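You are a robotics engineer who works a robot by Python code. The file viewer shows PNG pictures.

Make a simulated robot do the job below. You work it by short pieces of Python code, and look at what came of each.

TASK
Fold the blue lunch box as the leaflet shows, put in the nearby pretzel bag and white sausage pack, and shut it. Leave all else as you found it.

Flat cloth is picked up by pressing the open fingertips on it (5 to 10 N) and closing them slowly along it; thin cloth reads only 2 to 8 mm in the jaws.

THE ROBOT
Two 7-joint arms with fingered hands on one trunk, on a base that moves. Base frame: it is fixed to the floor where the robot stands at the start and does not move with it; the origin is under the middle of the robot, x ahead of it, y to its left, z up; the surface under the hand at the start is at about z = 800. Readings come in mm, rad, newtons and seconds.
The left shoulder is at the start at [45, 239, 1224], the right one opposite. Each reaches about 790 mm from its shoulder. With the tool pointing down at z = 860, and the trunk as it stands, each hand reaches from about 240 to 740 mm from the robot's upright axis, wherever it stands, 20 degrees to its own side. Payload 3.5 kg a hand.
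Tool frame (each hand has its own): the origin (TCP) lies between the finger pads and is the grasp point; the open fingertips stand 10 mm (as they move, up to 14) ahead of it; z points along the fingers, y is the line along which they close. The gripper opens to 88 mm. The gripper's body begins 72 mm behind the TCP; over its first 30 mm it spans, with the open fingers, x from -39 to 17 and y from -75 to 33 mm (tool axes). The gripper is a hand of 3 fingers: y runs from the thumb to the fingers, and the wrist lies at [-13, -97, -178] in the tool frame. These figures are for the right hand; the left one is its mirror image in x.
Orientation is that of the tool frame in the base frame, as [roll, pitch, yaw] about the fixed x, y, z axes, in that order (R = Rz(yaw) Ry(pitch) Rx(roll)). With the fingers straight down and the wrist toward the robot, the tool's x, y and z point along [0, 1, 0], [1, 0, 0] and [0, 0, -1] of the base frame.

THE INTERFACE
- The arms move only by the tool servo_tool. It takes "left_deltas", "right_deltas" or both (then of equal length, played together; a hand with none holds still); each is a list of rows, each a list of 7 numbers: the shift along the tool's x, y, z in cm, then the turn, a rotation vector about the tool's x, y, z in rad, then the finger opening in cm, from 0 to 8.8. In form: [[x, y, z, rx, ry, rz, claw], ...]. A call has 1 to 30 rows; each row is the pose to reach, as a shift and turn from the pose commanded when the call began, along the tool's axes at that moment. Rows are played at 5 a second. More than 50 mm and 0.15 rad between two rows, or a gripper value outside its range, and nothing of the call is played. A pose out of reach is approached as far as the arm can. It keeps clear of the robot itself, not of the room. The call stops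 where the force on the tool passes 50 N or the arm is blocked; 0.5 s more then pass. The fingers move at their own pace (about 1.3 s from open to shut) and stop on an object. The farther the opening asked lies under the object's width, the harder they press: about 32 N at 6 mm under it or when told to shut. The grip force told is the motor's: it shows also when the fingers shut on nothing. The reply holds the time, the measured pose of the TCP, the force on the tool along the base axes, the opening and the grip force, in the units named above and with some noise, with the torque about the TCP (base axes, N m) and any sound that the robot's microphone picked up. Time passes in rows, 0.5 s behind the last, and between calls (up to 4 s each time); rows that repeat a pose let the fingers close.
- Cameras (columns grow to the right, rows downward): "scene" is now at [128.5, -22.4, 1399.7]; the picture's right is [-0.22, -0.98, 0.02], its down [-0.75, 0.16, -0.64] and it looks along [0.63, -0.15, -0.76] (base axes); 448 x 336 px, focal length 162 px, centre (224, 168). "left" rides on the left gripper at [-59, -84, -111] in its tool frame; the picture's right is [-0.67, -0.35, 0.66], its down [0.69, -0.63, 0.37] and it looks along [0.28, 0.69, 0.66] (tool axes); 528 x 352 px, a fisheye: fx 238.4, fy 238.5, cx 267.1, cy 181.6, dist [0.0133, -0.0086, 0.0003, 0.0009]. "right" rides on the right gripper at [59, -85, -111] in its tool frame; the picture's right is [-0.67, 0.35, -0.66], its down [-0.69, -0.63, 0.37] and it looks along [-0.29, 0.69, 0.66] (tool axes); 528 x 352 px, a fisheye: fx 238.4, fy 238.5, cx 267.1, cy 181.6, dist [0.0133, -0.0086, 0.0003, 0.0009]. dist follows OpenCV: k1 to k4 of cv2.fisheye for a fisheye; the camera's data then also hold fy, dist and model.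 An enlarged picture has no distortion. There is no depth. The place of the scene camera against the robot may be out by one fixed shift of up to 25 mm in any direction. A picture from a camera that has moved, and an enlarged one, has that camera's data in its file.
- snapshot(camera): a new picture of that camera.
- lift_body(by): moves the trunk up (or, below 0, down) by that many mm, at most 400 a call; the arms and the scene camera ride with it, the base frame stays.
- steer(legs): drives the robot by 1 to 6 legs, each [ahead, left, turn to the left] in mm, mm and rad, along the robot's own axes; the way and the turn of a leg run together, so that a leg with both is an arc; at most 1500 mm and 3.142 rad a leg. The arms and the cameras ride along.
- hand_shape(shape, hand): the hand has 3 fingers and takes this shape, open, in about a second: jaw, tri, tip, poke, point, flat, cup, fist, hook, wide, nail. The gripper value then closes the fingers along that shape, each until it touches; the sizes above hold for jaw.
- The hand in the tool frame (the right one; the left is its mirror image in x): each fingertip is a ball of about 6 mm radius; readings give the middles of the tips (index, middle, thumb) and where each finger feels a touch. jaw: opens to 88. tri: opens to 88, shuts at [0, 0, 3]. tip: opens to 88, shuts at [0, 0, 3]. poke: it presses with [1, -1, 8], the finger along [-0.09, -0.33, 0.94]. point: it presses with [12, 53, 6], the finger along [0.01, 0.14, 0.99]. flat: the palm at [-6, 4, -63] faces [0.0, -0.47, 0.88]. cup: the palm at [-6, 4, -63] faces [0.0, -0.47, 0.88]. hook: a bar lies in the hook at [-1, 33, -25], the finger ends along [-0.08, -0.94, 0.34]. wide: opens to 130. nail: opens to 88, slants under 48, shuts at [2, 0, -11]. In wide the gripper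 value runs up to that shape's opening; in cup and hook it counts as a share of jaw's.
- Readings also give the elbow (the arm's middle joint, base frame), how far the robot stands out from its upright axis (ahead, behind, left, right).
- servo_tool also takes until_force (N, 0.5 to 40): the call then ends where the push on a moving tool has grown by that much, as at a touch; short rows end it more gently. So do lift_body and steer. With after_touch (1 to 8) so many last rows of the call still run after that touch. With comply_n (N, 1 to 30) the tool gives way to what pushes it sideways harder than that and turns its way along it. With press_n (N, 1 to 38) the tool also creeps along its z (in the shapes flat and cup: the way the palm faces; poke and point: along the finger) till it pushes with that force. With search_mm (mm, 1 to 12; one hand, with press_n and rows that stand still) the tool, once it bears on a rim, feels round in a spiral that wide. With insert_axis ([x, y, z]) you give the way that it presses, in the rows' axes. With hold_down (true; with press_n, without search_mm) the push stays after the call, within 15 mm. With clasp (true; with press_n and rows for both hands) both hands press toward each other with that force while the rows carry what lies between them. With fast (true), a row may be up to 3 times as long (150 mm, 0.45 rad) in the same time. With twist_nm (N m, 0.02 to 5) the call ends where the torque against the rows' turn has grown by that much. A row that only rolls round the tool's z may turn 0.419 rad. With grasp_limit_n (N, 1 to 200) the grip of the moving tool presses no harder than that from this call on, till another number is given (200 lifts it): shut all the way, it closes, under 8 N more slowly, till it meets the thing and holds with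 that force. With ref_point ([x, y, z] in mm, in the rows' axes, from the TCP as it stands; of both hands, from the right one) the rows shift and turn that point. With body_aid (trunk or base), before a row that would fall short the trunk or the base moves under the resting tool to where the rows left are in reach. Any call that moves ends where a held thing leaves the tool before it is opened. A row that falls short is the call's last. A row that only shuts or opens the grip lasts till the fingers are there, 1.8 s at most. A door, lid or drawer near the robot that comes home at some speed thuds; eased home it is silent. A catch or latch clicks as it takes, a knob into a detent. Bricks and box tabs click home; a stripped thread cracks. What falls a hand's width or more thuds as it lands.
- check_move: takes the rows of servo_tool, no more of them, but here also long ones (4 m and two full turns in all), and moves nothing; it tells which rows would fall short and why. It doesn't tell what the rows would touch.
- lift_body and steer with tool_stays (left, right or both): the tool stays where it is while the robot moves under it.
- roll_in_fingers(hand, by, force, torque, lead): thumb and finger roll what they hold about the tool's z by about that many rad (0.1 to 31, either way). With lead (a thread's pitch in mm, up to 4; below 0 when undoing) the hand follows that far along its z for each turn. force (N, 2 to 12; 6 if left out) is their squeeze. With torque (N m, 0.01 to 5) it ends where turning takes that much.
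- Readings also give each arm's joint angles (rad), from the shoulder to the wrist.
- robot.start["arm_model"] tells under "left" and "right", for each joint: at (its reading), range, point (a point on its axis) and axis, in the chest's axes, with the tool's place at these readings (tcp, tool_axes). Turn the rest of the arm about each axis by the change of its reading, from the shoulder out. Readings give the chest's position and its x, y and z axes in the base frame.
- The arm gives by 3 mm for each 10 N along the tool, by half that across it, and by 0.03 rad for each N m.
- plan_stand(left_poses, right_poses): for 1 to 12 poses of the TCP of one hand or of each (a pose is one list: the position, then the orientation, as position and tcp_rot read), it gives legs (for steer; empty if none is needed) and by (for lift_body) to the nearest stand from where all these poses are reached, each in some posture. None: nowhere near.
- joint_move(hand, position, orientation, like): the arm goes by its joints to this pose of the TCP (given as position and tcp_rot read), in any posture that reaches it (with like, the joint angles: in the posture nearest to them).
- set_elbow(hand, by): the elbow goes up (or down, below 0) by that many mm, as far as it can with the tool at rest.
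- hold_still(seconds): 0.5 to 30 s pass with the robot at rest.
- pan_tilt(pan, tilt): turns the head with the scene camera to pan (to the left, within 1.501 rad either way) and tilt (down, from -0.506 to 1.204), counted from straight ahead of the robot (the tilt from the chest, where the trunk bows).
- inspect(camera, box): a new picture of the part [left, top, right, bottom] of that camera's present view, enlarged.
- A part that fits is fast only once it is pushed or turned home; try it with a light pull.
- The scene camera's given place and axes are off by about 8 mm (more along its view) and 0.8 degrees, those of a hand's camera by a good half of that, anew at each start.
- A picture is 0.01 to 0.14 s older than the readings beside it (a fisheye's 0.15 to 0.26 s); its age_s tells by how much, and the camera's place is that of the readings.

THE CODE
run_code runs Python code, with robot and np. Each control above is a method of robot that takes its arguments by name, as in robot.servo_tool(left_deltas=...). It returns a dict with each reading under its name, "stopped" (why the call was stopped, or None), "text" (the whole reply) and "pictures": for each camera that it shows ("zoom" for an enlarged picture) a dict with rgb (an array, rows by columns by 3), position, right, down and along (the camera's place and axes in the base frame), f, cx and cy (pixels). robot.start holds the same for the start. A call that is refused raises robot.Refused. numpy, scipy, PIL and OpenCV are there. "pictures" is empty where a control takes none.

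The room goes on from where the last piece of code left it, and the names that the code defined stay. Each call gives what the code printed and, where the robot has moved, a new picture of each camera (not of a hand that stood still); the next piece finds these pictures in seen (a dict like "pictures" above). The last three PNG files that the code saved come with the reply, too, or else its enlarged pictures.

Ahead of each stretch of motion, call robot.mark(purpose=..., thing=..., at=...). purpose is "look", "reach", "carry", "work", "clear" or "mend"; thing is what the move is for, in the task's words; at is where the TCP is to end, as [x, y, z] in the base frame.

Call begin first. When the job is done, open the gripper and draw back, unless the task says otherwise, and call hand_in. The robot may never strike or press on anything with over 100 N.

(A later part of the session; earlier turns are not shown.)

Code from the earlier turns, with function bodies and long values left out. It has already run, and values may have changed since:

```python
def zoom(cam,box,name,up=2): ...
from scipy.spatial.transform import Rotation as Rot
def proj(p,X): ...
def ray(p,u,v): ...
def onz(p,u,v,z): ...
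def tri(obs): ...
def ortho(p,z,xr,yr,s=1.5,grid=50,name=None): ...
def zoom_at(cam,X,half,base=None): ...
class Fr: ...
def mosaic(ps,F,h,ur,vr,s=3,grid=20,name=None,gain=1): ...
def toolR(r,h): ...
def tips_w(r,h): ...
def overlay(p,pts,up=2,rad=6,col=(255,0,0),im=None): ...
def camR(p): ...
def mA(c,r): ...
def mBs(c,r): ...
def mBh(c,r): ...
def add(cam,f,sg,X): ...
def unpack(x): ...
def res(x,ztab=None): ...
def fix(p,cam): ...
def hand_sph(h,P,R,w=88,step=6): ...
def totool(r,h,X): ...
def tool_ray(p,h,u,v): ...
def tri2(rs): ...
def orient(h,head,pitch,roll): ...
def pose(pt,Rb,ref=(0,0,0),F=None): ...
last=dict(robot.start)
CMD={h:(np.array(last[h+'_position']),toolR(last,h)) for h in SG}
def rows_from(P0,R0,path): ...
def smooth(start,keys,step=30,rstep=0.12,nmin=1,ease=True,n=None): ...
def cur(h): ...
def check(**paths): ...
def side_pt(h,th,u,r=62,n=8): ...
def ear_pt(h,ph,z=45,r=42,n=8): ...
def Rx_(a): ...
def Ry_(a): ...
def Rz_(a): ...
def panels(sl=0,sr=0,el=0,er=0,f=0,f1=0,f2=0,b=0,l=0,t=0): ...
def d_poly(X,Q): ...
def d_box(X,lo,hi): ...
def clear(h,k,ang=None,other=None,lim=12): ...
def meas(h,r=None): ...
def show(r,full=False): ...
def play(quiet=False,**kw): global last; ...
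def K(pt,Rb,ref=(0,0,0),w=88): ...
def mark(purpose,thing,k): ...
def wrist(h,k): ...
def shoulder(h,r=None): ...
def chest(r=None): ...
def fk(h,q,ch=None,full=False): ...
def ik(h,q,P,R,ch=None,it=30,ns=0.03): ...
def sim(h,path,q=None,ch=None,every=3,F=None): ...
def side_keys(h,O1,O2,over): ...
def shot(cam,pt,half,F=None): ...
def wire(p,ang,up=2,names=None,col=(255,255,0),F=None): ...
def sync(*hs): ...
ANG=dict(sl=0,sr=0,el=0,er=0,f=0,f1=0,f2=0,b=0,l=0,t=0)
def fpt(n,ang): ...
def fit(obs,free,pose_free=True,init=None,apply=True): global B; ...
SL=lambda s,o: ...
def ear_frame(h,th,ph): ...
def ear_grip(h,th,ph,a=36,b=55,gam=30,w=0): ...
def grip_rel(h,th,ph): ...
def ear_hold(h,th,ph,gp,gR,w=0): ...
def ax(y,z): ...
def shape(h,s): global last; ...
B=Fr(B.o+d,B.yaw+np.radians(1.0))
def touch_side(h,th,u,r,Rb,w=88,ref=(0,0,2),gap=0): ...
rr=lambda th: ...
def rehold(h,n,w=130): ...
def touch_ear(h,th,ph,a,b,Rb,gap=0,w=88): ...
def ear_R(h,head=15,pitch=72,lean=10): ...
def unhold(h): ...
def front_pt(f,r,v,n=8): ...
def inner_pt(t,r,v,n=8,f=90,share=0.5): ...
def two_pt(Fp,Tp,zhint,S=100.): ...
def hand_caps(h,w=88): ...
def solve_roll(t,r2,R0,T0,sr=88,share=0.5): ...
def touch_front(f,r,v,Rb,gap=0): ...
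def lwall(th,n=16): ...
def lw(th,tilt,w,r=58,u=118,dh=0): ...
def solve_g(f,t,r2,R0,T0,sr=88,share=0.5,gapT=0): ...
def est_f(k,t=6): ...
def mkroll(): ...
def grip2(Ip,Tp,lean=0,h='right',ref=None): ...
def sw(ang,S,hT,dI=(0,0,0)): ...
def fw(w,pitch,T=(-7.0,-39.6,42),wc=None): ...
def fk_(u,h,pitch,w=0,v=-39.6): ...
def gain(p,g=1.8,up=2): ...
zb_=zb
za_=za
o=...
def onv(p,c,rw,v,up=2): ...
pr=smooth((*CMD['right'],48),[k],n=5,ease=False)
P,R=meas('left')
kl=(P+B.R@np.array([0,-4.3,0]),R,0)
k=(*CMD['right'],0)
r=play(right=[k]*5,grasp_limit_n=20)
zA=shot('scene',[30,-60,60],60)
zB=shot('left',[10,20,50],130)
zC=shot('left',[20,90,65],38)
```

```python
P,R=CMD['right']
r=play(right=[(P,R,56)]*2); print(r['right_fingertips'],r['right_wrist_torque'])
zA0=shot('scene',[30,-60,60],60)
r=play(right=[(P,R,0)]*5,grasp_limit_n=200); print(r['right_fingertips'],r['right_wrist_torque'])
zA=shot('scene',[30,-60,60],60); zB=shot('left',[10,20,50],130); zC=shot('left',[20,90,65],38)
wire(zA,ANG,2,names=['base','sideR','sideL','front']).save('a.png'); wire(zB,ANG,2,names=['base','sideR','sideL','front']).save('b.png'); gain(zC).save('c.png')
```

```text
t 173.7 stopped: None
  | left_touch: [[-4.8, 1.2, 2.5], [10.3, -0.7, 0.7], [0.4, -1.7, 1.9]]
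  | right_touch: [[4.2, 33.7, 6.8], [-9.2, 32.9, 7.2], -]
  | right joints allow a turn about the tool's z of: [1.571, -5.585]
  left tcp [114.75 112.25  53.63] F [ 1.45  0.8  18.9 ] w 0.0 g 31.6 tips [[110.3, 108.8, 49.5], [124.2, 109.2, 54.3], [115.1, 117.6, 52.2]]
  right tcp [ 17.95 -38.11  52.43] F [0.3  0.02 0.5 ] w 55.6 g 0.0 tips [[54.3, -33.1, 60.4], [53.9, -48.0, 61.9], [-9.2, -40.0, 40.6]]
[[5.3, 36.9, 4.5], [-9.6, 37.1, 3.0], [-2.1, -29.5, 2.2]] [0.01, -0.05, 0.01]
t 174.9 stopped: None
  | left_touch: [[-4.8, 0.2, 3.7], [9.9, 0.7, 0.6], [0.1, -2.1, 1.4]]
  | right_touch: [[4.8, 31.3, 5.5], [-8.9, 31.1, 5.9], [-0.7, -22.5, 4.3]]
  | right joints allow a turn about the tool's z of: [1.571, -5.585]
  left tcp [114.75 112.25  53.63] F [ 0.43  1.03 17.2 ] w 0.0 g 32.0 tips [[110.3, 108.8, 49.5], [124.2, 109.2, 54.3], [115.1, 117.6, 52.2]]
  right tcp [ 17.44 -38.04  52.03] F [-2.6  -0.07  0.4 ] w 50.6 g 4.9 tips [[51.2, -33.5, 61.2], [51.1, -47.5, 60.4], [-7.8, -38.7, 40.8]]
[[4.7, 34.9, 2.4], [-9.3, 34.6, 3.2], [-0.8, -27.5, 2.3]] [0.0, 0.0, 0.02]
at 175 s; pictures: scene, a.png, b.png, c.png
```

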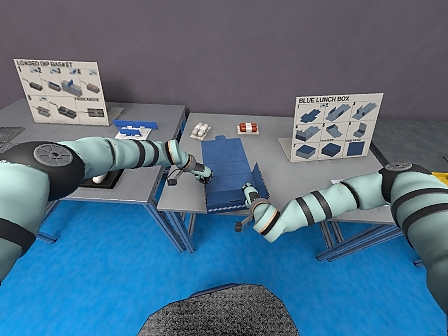

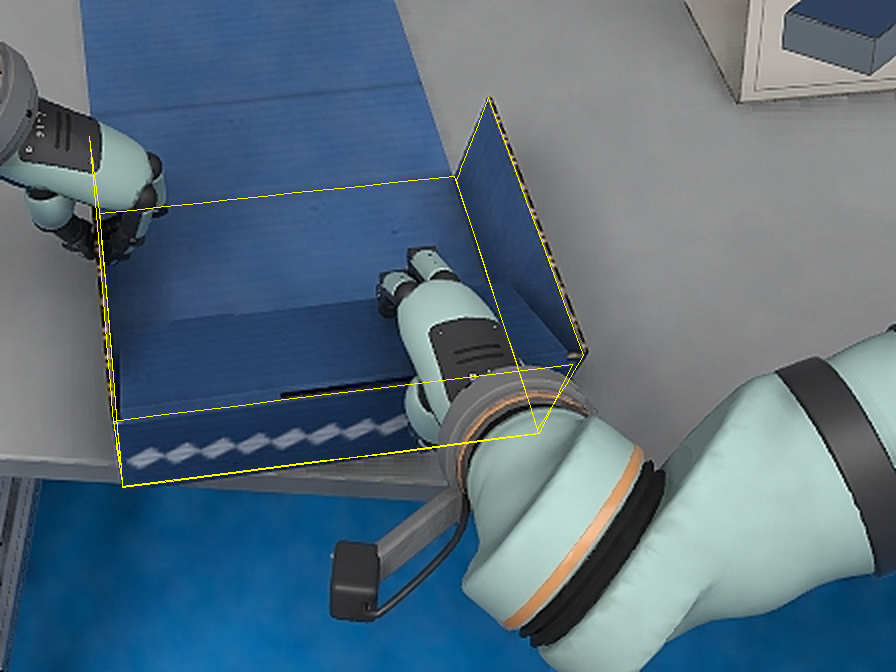

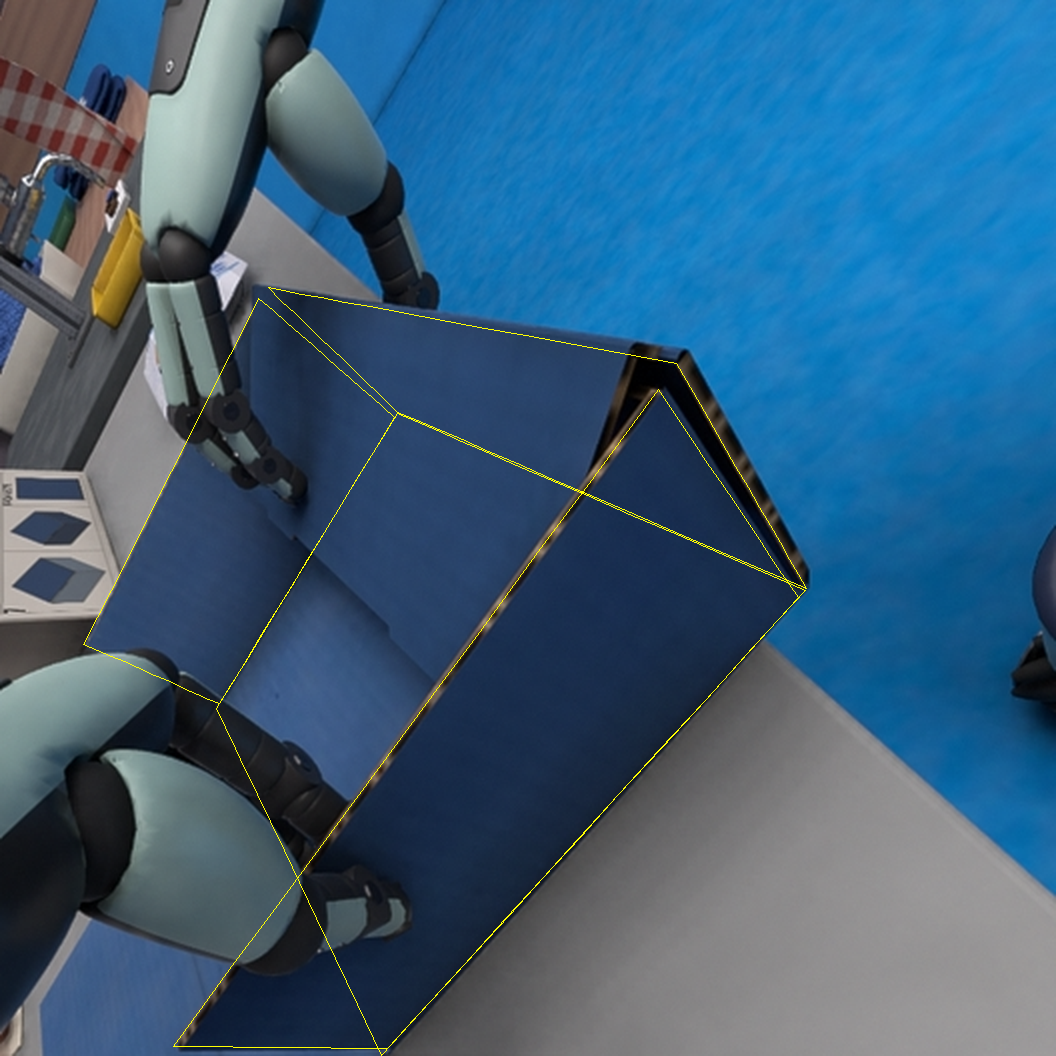

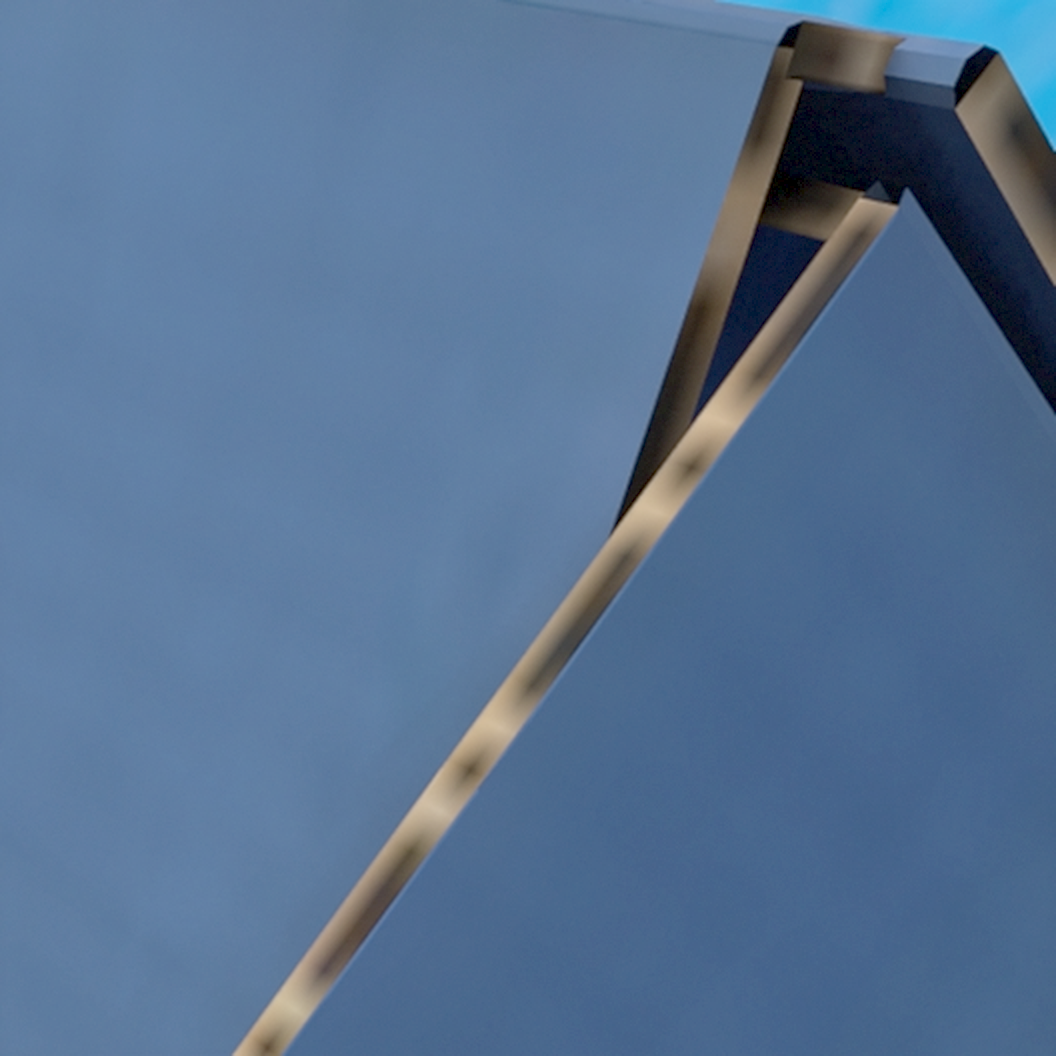

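```python
WR=70
XW,RSW,IDW=hand_sph('right',np.zeros(3),np.eye(3),WR,step=2.5)
FMW=np.isin(IDW,[3,5]); TMW=np.isin(IDW,[0,1]); IXW=np.array([5,WR/2+6,2.]); THW=np.array([0,-WR/2-6,1.]); FRW=np.array([-2,WR/2+6,2.5])
def st(t,f=89,sr=89.5,f1=32): return dict(ANG,sl=89.5,sr=sr,f=f,er=90,el=90,f1=f1,f2=t-f1)
def pose_y(Fp,yaw,tilt,lean,w=WR):
    """finger pair at Fp; yaw of y from +u, tilt: thumb lower, lean: wrist away from the robot's side"""
    a,p=np.radians([yaw,tilt]); y=np.array([np.cos(p)*np.cos(a),np.cos(p)*np.sin(a),np.sin(p)])
    Rb=ax(y,[0,0,-1.])@Rot.from_rotvec([0,np.radians(lean),0]).as_matrix()
    return K(Fp,Rb,(-2,w/2+6,2.5),w)
def gaps(k,A):
    X,rs,ids=hand_sph('right',k[0],k[1],k[2],step=2.5); X=B.l(X); Pn=panels(**A); Q=Pn['inner']; a=np.radians(A['f']+A['f1']+A['f2']); nn=np.array([-np.sin(a),0,-np.cos(a)])
    fm=np.isin(ids,[3,5]); tm=np.isin(ids,[0,1,13])
    gi=((X[fm]-Q[0])@nn-rs[fm]-1.6).min()
    s=np.radians(A['sr']); ns=np.array([0,-np.sin(s),-np.cos(s)]); 
    d=d_poly(X[tm],Pn['sideR'])-rs[tm]-1.2; i=d.argmin(); sgn=np.sign((X[tm][i]-Pn['sideR'][0])@ns)
    return gi,(d[i] if sgn>0 else -d[i]-2*rs[tm][i]),nn
def place(t,r2,yaw,tilt,lean,A,v=None,gT=0,w=WR):
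    Q=panels(**A)['inner']; dr=Q[1]-Q[0]; dr[1]=0; dr/=np.linalg.norm(dr); Fp=Q[0]+r2*dr; Fp[1]=-70 if v is None else v
    for it in range(6):
        k=pose_y(Fp,yaw,tilt,lean,w); gi,gs,nn=gaps(k,A); Fp=Fp-gi*nn
        if v is None: Fp[1]+=(gs-gT)*(0.9 if gs>0 else 1)
    return pose_y(Fp,yaw,tilt,lean,w)
def desc(k,A,lim=7,other=None):
    w=k[2]; print('w',round(w),'th',B.l(k[0]+k[1]@[0,-w/2-6,1]).round(),'ix',B.l(k[0]+k[1]@[5,w/2+6,2]).round(),'mi',B.l(k[0]+k[1]@[-9,w/2+6,3]).round(),clear('right',k,A,lim=lim,other=other))
A0=st(121,87.5,83.5,30)
print('now',gaps((*meas('right'),50.6),A0)[0])
ks=[place(121,50,14,14,0,A0,v=-52,w=64),place(121,50,32,6,0,A0,v=-72),place(121,50,48,0,0,A0,v=-78),place(121,50,66,4,0,A0,gT=3)]
for k in ks: desc(k,A0)
seq2=[(122,48,76,8,0,88),(138,50,84,2,2,88),(155,51,93,-6,5,88),(170,52,101,-11,8,89)]
ks2=[]
for t,r2,yaw,tilt,lean,f in seq2:
    A=st(t,f); k=place(t,r2,yaw,tilt,lean,A); ks2.append(k); desc(k,A); print('   z',(B.R.T@k[1])[:,2].round(2))
```

```text
now -4.941292213675821
w 64 th [-27. -68.  68.] ix [ 45. -45.  67.] mi [ 48. -59.  66.] inner:ixD 1
w 70 th [ -23. -114.   69.] ix [ 44. -66.  68.] mi [ 51. -78.  67.] inner:ixD 1
w 70 th [  -9. -138.   69.] ix [ 42. -73.  68.] mi [ 53. -83.  67.] inner:ixD 1
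w 70 th [  13. -134.   70.] ix [ 41. -57.  69.] mi [ 54. -63.  68.] sideR:thP 3, inner:ixD 1
w 70 th [  25. -123.   70.] ix [ 40. -42.  69.] mi [ 54. -45.  68.] sideR:thP 0, inner:ixD 1
   z [ 0.  0. -1.]
w 70 th [  33. -128.   57.] ix [ 36. -46.  56.] mi [ 50. -47.  55.] sideR:thP 0, inner:ixD 1
   z [-0.03  0.   -1.  ]
w 70 th [  37. -134.   45.] ix [ 28. -52.  44.] mi [ 42. -52.  42.] sideR:mcp 0, inner:ixD 1
   z [-0.09 -0.   -1.  ]
w 70 th [  39. -138.   36.] ix [ 18. -59.  36.] mi [ 32. -56.  33.] sideR:mcp 0, inner:ixD 1
   z [-0.14 -0.03 -0.99]
at 175 s; pictures: none, as the robot has not moved
```

```python
def pose_y(Fp,yaw,tilt,lean,w=WR):
    a,p=np.radians([yaw,tilt]); y=np.array([np.cos(p)*np.cos(a),np.cos(p)*np.sin(a),np.sin(p)]); z=np.array([np.sin(p)*np.cos(a),np.sin(p)*np.sin(a),-np.cos(p)])
    Rb=ax(y,z)@Rot.from_rotvec([0,np.radians(lean),0]).as_matrix()
    return K(Fp,Rb,(-2,w/2+6,2.5),w)
A0=st(123,87.5,83.5,30)
ks=[place(123,52,12,15,0,A0,v=-52,w=66),place(123,52,28,10,0,A0,v=-72),place(123,52,46,8,0,A0,v=-81),place(123,52,64,9,0,A0,gT=3)]
for k in ks: desc(k,A0)
seq2=[(124,52,76,9,0,88),(140,52,84,0,2,88),(156,52,93,-9,5,88),(171,52,101,-14,8,89)]
ks2=[]
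for t,r2,yaw,tilt,lean,f in seq2:
    A=st(t,f); k=place(t,r2,yaw,tilt,lean,A); ks2.append(k); desc(k,A); print('   z',(B.R.T@k[1])[:,2].round(2))
pr=smooth((*CMD['right'],56),ks+[ks2[0]],step=12,rstep=0.11)
for k in pr: desc(k,A0,lim=6)
pr2=smooth(ks2[0],ks2[1:],step=6,rstep=0.07)
print(len(pr),len(pr2)); check(right=(pr+pr2)[:30])
print(clear('right',ks2[-1],None,other=(*meas('left'),0),lim=40))
```

```text
w 66 th [-27. -66.  45.] ix [ 46. -45.  64.] mi [ 49. -59.  63.] inner:ixD 1
w 70 th [ -24. -108.   52.] ix [ 45. -66.  65.] mi [ 52. -78.  64.] inner:ixD 1
w 70 th [  -9. -138.   55.] ix [ 44. -76.  66.] mi [ 54. -86.  65.] inner:ixD 1
w 70 th [  12. -135.   54.] ix [ 43. -60.  66.] mi [ 55. -66.  65.] sideR:thP 3, inner:ixD 1
w 70 th [  28. -125.   53.] ix [ 43. -45.  65.] mi [ 57. -48.  64.] sideR:thP 0, inner:ixD 1
   z [ 0.04  0.15 -0.99]
w 70 th [  33. -129.   54.] ix [ 37. -47.  53.] mi [ 51. -48.  52.] sideR:thP 0, inner:ixD 1
   z [-0.03  0.   -1.  ]
w 70 th [  37. -133.   56.] ix [ 28. -52.  43.] mi [ 42. -52.  41.] sideR:thP 0, inner:ixD 1
   z [-0.08 -0.16 -0.98]
w 70 th [  38. -136.   55.] ix [ 18. -59.  35.] mi [ 31. -57.  32.] sideR:thP 0, inner:ixD 1
   z [-0.09 -0.26 -0.96]
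w 59 th [-20. -45.  42.] ix [ 48. -37.  63.] mi [ 49. -51.  62.] inner:miD -0
w 63 th [-25. -58.  44.] ix [ 46. -42.  64.] mi [ 49. -56.  63.] inner:ixD 0
w 67 th [-27. -72.  46.] ix [ 46. -48.  64.] mi [ 50. -62.  63.] inner:ixD 1
w 68 th [-26. -89.  48.] ix [ 46. -57.  65.] mi [ 51. -70.  64.] inner:ixD 1
w 70 th [ -25. -104.   51.] ix [ 45. -64.  65.] mi [ 52. -77.  64.] inner:ixD 1
w 70 th [ -22. -117.   52.] ix [ 44. -70.  65.] mi [ 52. -81.  64.] inner:ixD 1
w 70 th [ -17. -129.   54.] ix [ 44. -75.  66.] mi [ 53. -86.  65.] inner:ixD 1
w 70 th [ -11. -137.   55.] ix [ 44. -77.  66.] mi [ 54. -87.  65.] inner:ixD 1
w 70 th [  -5. -139.   55.] ix [ 43. -74.  66.] mi [ 54. -83.  65.] inner:ixD 1
w 70 th [   2. -138.   55.] ix [ 43. -68.  66.] mi [ 55. -76.  65.] inner:ixD 1
w 70 th [   9. -136.   54.] ix [ 43. -62.  66.] mi [ 55. -68.  65.] sideR:thP 4, inner:ixD 1
w 70 th [  17. -133.   54.] ix [ 43. -55.  66.] mi [ 56. -60.  65.] sideR:thP 1, inner:ixD 1
w 70 th [  24. -128.   53.] ix [ 43. -49.  65.] mi [ 56. -52.  64.] sideR:thP -4, inner:ixD 0
w 70 th [  28. -125.   53.] ix [ 43. -45.  65.] mi [ 57. -48.  64.] sideR:thP -7, inner:ixD -0
14 10
every row is in reach
right fingertips at the last pose, as now bent (base frame): [[427.0, -204.0, 838.0], [441.0, -202.0, 836.0], [441.0, -263.0, 853.0]]
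table:miD 28
at 175 s; pictures: scene
```

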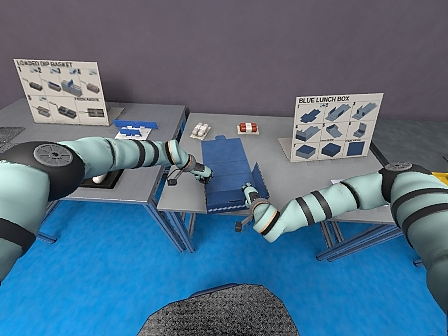

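```python
ks[1]=place(123,52,28,10,0,A0,v=-69); ks[2]=place(123,52,46,8,0,A0,v=-77)
pr=smooth((*CMD['right'],57),ks+[ks2[0]],step=12,rstep=0.1)
print([clear('right',k,A0,lim=5) for k in pr])
mark('mend','blue lunch box: push the right side wall upright again',pr[-1]); r=play(right=pr); print(r['right_fingertips'])
ANG.update(st(124,88))
zA=shot('scene',[30,-60,60],60); zB=shot('left',[10,20,50],130); zC=shot('right',[0,-90,60],80)
wire(zA,ANG,2).save('a.png'); wire(zB,ANG,2).save('b.png'); wire(zC,ANG,2).save('c.png')
```

```text
['inner:miD 0', 'inner:ixD 0', 'inner:ixD 1', 'inner:ixD 1', 'inner:ixD 1', 'inner:ixD 1', 'inner:ixD 1', 'inner:ixD 1', 'inner:ixD 1', 'inner:ixD 1', 'sideR:thP 5, inner:ixD 1', 'sideR:thP 4, inner:ixD 1', 'sideR:thP 3, inner:ixD 1', 'sideR:thP 0, inner:ixD 1', 'sideR:thP -5, inner:ixD 0', 'sideR:thP -7, inner:ixD -0']
t 178.6 stopped: None
  | left_touch: [[-4.7, 1.1, 2.9], [9.7, 0.3, 1.5], [0.2, -1.5, 1.7]]
  | right_touch: [[8.0, 43.7, 8.1], -, [2.7, -34.8, -20.6]]
  | right joints allow a turn about the tool's z of: [2.094, -4.363]
  left tcp [115.37 111.99  54.73] F [ 0.73  1.05 18.4 ] w 0.0 g 32.3 tips [[111.0, 108.6, 50.6], [124.8, 108.9, 55.4], [115.7, 117.3, 53.3]]
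  right tcp [ 38.   -86.41  60.03] F [ 0.28 -1.18  1.4 ] w 70.6 g 0.0 tips [[43.5, -43.4, 62.8], [57.6, -48.8, 63.2], [28.2, -126.4, 51.3]]
[[5.3, 42.9, 4.2], [-9.6, 41.3, 3.6], [-0.4, -42.0, 2.0]]
at 179 s; pictures: scene, right, a.png, b.png, c.png
```

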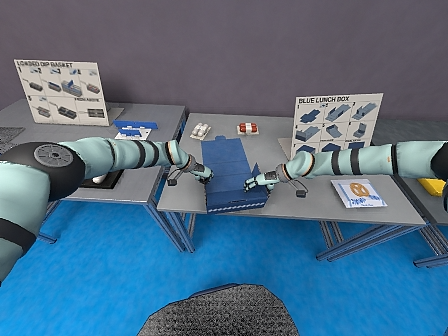

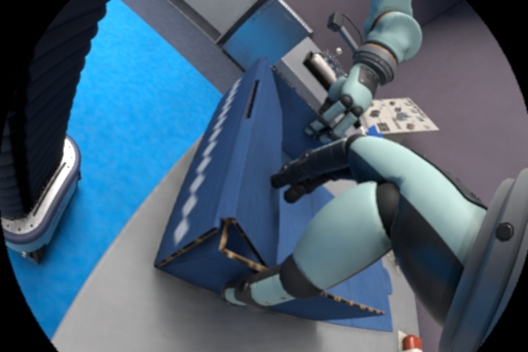

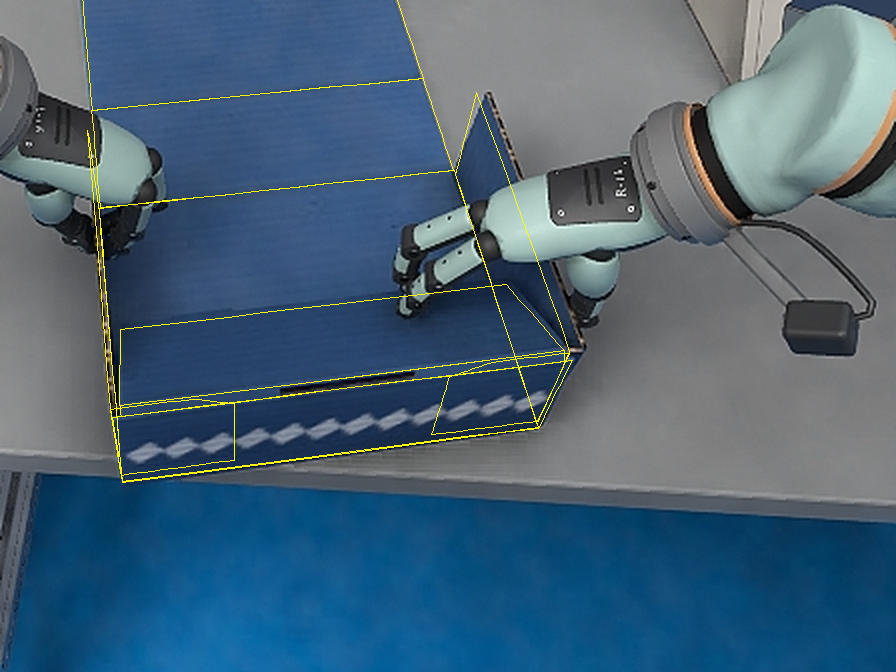

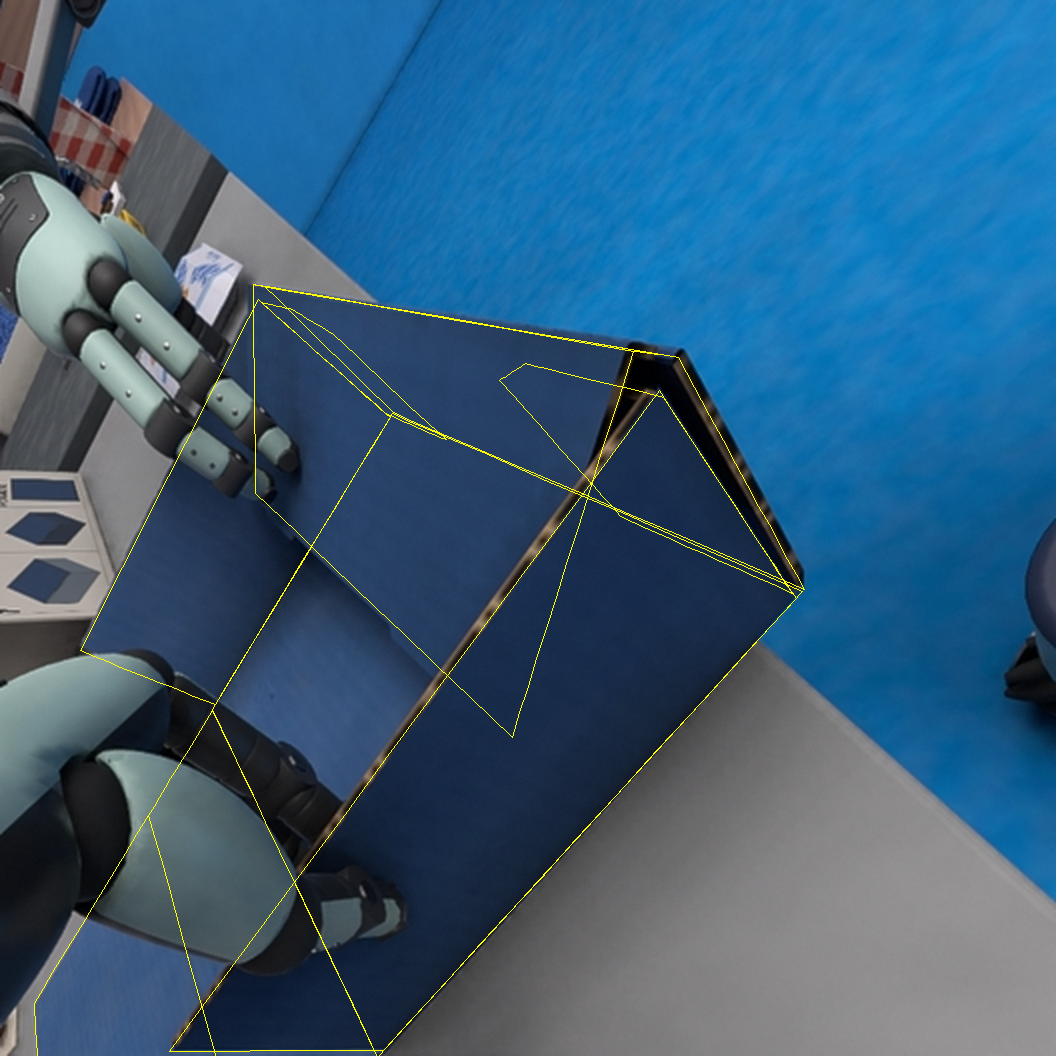

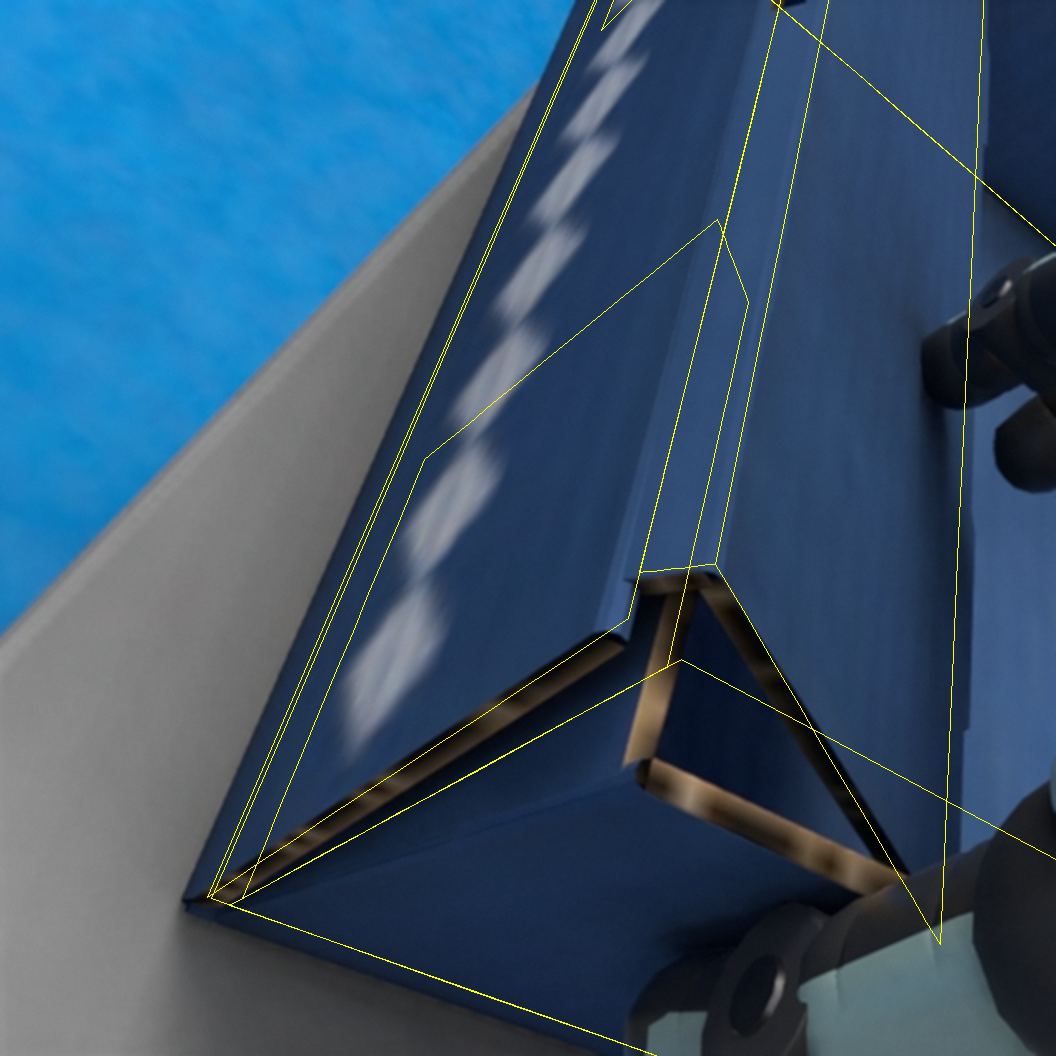

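```python
P,R=meas('right'); CT=np.array([2.7,-34.8,-20.6]); print('touch',B.l(P+R@CT),'cmd-meas',B.R.T@(CMD['right'][0]-P))
print('wall top corner',onv(zC,645,772,-119), B.l(onz(zC,645/2,772/2,B.o[2]+75.5)), 'front top corner',B.l(onz(zC,615/2,640/2,B.o[2]+78)))
def place2(t,r2,yaw,tilt,lean,A,vT=-113.2):
    k=place(t,r2,yaw,tilt,lean,A,v=-40)
    # point of the thumb link's inner side at the height of the wall's top
    a=B.l(k[0]+k[1]@np.array([0,-35.5,-10.])); b=B.l(k[0]+k[1]@np.array([0,-34.3,-25.])); c=a+(b-a)*(76-a[2])/(b[2]-a[2])
    k=(k[0]+B.R@np.array([0,vT-c[1],0]),k[1],k[2]); return k,(B.w(c+[0,vT-c[1],0])-k[0])@k[1]
ks2=[]
for t,r2,yaw,tilt,lean,f in [(126,52,78,8,0,88),(141,52,85,-1,2,88),(156,52,93,-10,5,88),(171,52,100,-15,8,89)]:
    A=st(t,f); k,c=place2(t,r2,yaw,tilt,lean,A); ks2.append(k); desc(k,A); print('  contact in tool',c.round(1))
```

```text
touch [  25.93 -122.21   74.71] cmd-meas [-0.06  0.96  0.52]
wall top corner [   4.14 -119.     71.98] [   2.  -121.    75.5] front top corner [  -4.12 -114.44   78.  ]
w 70 th [  30. -116.   53.] ix [ 42. -36.  63.] mi [ 56. -39.  62.] sideR:thP -8, inner:thP 1
  contact in tool [ -0.  -34.6 -21.3]
w 70 th [  34. -120.   55.] ix [ 37. -38.  52.] mi [ 50. -39.  51.] sideR:thP -8, inner:ixD 1
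  contact in tool [  0.  -34.7 -20.4]
w 70 th [  37. -123.   58.] ix [ 28. -42.  43.] mi [ 42. -42.  41.] sideR:thP -8, inner:ixD 1
  contact in tool [ -0.  -34.8 -18.7]
w 70 th [  36. -125.   57.] ix [ 18. -48.  35.] mi [ 31. -47.  32.] sideR:thP -8, inner:ixD 1
  contact in tool [ -0.  -34.6 -20.7]
at 179 s; pictures: none, as the robot has not moved
```

```python
pr=smooth(cur('right'),ks2[:1],n=3,ease=False)+smooth(ks2[0],ks2[1:3],step=5,rstep=0.06)
print(len(pr))
mark('work','blue lunch box: press the inner wall down against the ears',ks2[3]); r=play(right=pr); print(r['right_fingertips'],r['right_wrist_torque'])
ANG.update(st(156,88))
zA=shot('scene',[30,-60,60],60); zB=shot('left',[10,20,50],130); zC=shot('right',[0,-90,60],80)
wire(zA,ANG,2).save('a.png'); wire(zB,ANG,2).save('b.png'); wire(zC,ANG,2).save('c.png')
```

```text
11
t 181.3 stopped: None
  | left_touch: [[-4.8, 1.2, 2.8], [10.7, 0.3, 0.4], [-0.8, -2.9, 2.6]]
  | right_touch: [[5.7, 46.6, 8.0], -, [1.1, -32.5, -20.3]]
  | right joints allow a turn about the tool's z of: [0.524, -4.712]
  left tcp [115.38 111.89  54.43] F [ 0.18  1.82 19.2 ] w 0.0 g 32.1 tips [[111.0, 108.5, 50.3], [124.8, 108.8, 55.1], [115.7, 117.2, 53.0]]
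  right tcp [ 38.32 -81.98  51.93] F [ 3.55 -0.67  0.9 ] w 67.9 g 1.2 tips [[32.9, -40.2, 41.6], [45.4, -44.8, 41.6], [39.0, -120.4, 56.1]]
[[3.4, 43.1, 3.4], [-8.9, 38.1, 3.2], [0.7, -38.6, 2.5]] [0.09, -0.02, -0.12]
at 181 s; pictures: scene, right, a.png, b.png, c.png
```

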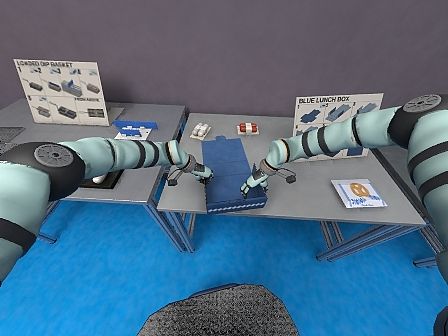

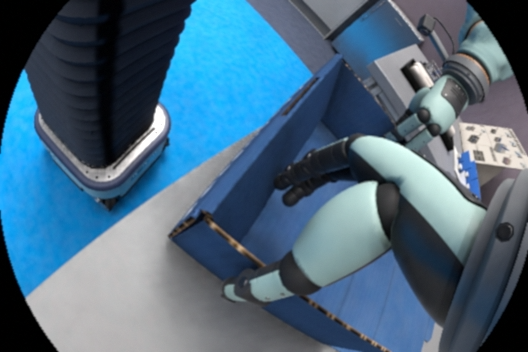

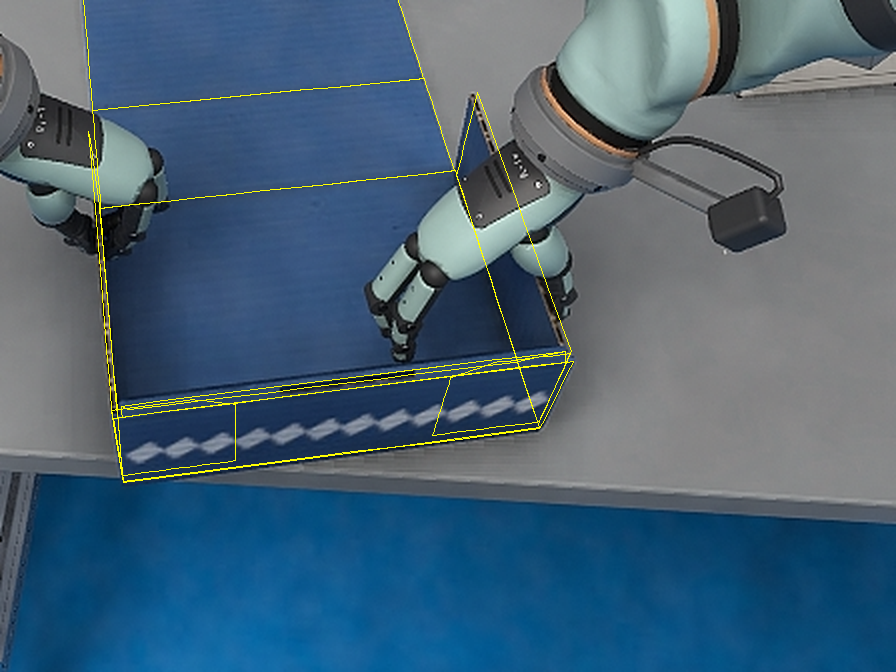

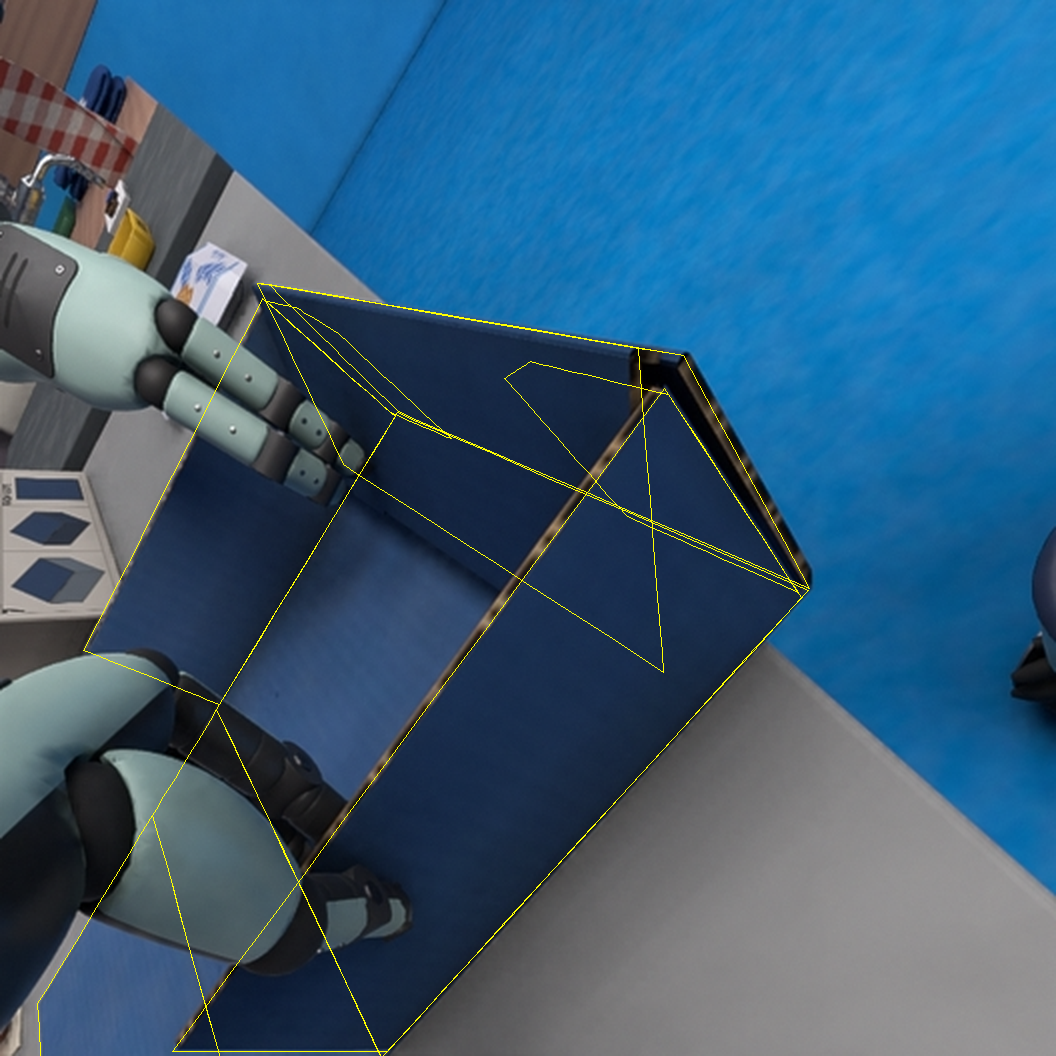

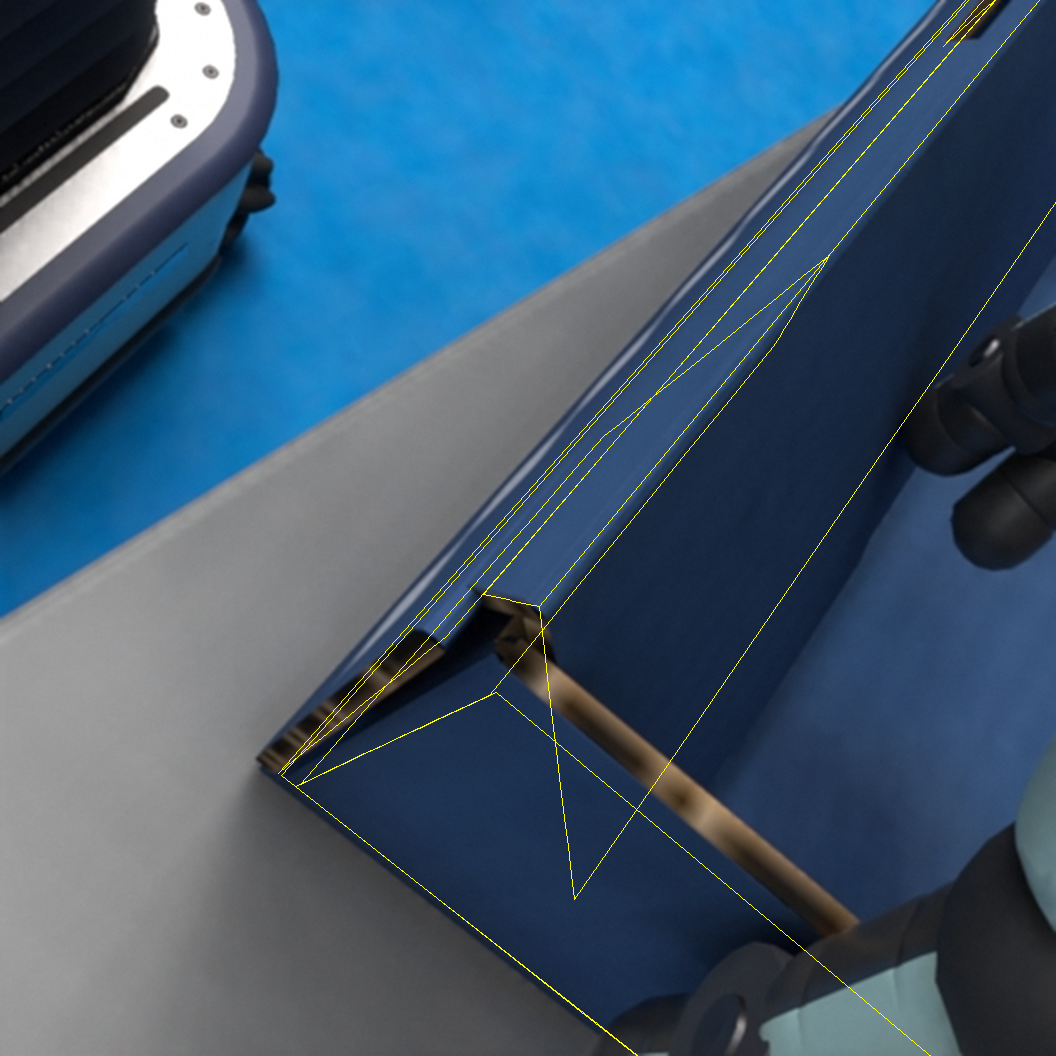

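```python
def atix(I,yaw,tilt,lean,vT=-114.8):
    k=pose_y([0,0,0],yaw,tilt,lean); Rb=B.R.T@k[1]; k=K(I,Rb,(5,41,2),70)
    a=B.l(k[0]+k[1]@np.array([0,-33.5,-10.])); b=B.l(k[0]+k[1]@np.array([0,-32.3,-25.])); c=a+(b-a)*(76-a[2])/(b[2]-a[2])
    return (k[0]+B.R@np.array([0,vT-c[1],0]),k[1],70)
k1=atix([19,0,37],97,-12,7); k2=atix([10,0,34],100,-13,8)
for k in (k1,k2): desc(k,st(176,89,f1=40))
pr=smooth(cur('right'),[k1,k2],n=6)
r=play(right=pr); print(r['right_fingertips'],r['right_wrist_torque'])
ANG.update(st(174,89,f1=40))
zA=shot('scene',[30,-20,60],60); zB=shot('left',[10,20,50],130); zC=shot('right',[10,-80,40],80)
wire(zA,ANG,2,names=['base','sideR','sideL','front']).save('a.png'); gain(zB,1.6).save('b.png'); gain(zC,1.8).save('c.png')
```

```text
w 70 th [  34. -128.   54.] ix [ 19. -49.  37.] mi [ 33. -48.  34.] sideR:thP -6, inner:ixD 6
w 70 th [  29. -130.   53.] ix [ 10. -52.  34.] mi [ 24. -50.  31.] sideR:thP -6, earR:ixD 1, front:ixD 4, strip:ixP 4, inner:ixD -3
t 183.0 stopped: None
  | left_touch: [[-4.9, 1.0, 3.3], [10.5, -0.3, 1.9], [-0.3, -2.3, 2.1]]
  | right_touch: [[8.9, 44.4, 7.6], -, -]
  | right joints allow a turn about the tool's z of: [0.524, -5.585]
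  left tcp [115.   111.46  54.23] F [-1.85  0.78 19.6 ] w 0.0 g 32.5 tips [[110.6, 108.0, 50.1], [124.8, 106.8, 54.5], [115.3, 116.8, 52.8]]
  right tcp [ 23.62 -88.75  45.63] F [ 4.66  2.31 -0.1 ] w 70.7 g 0.1 tips [[11.8, -51.8, 34.3], [25.9, -49.4, 32.4], [29.6, -129.2, 52.6]]
[[5.3, 39.9, 3.1], [-9.1, 40.5, 3.1], [0.3, -41.4, 2.5]] [0.07, -0.06, -0.22]
at 183 s; pictures: scene, right, a.png, b.png, c.png
```

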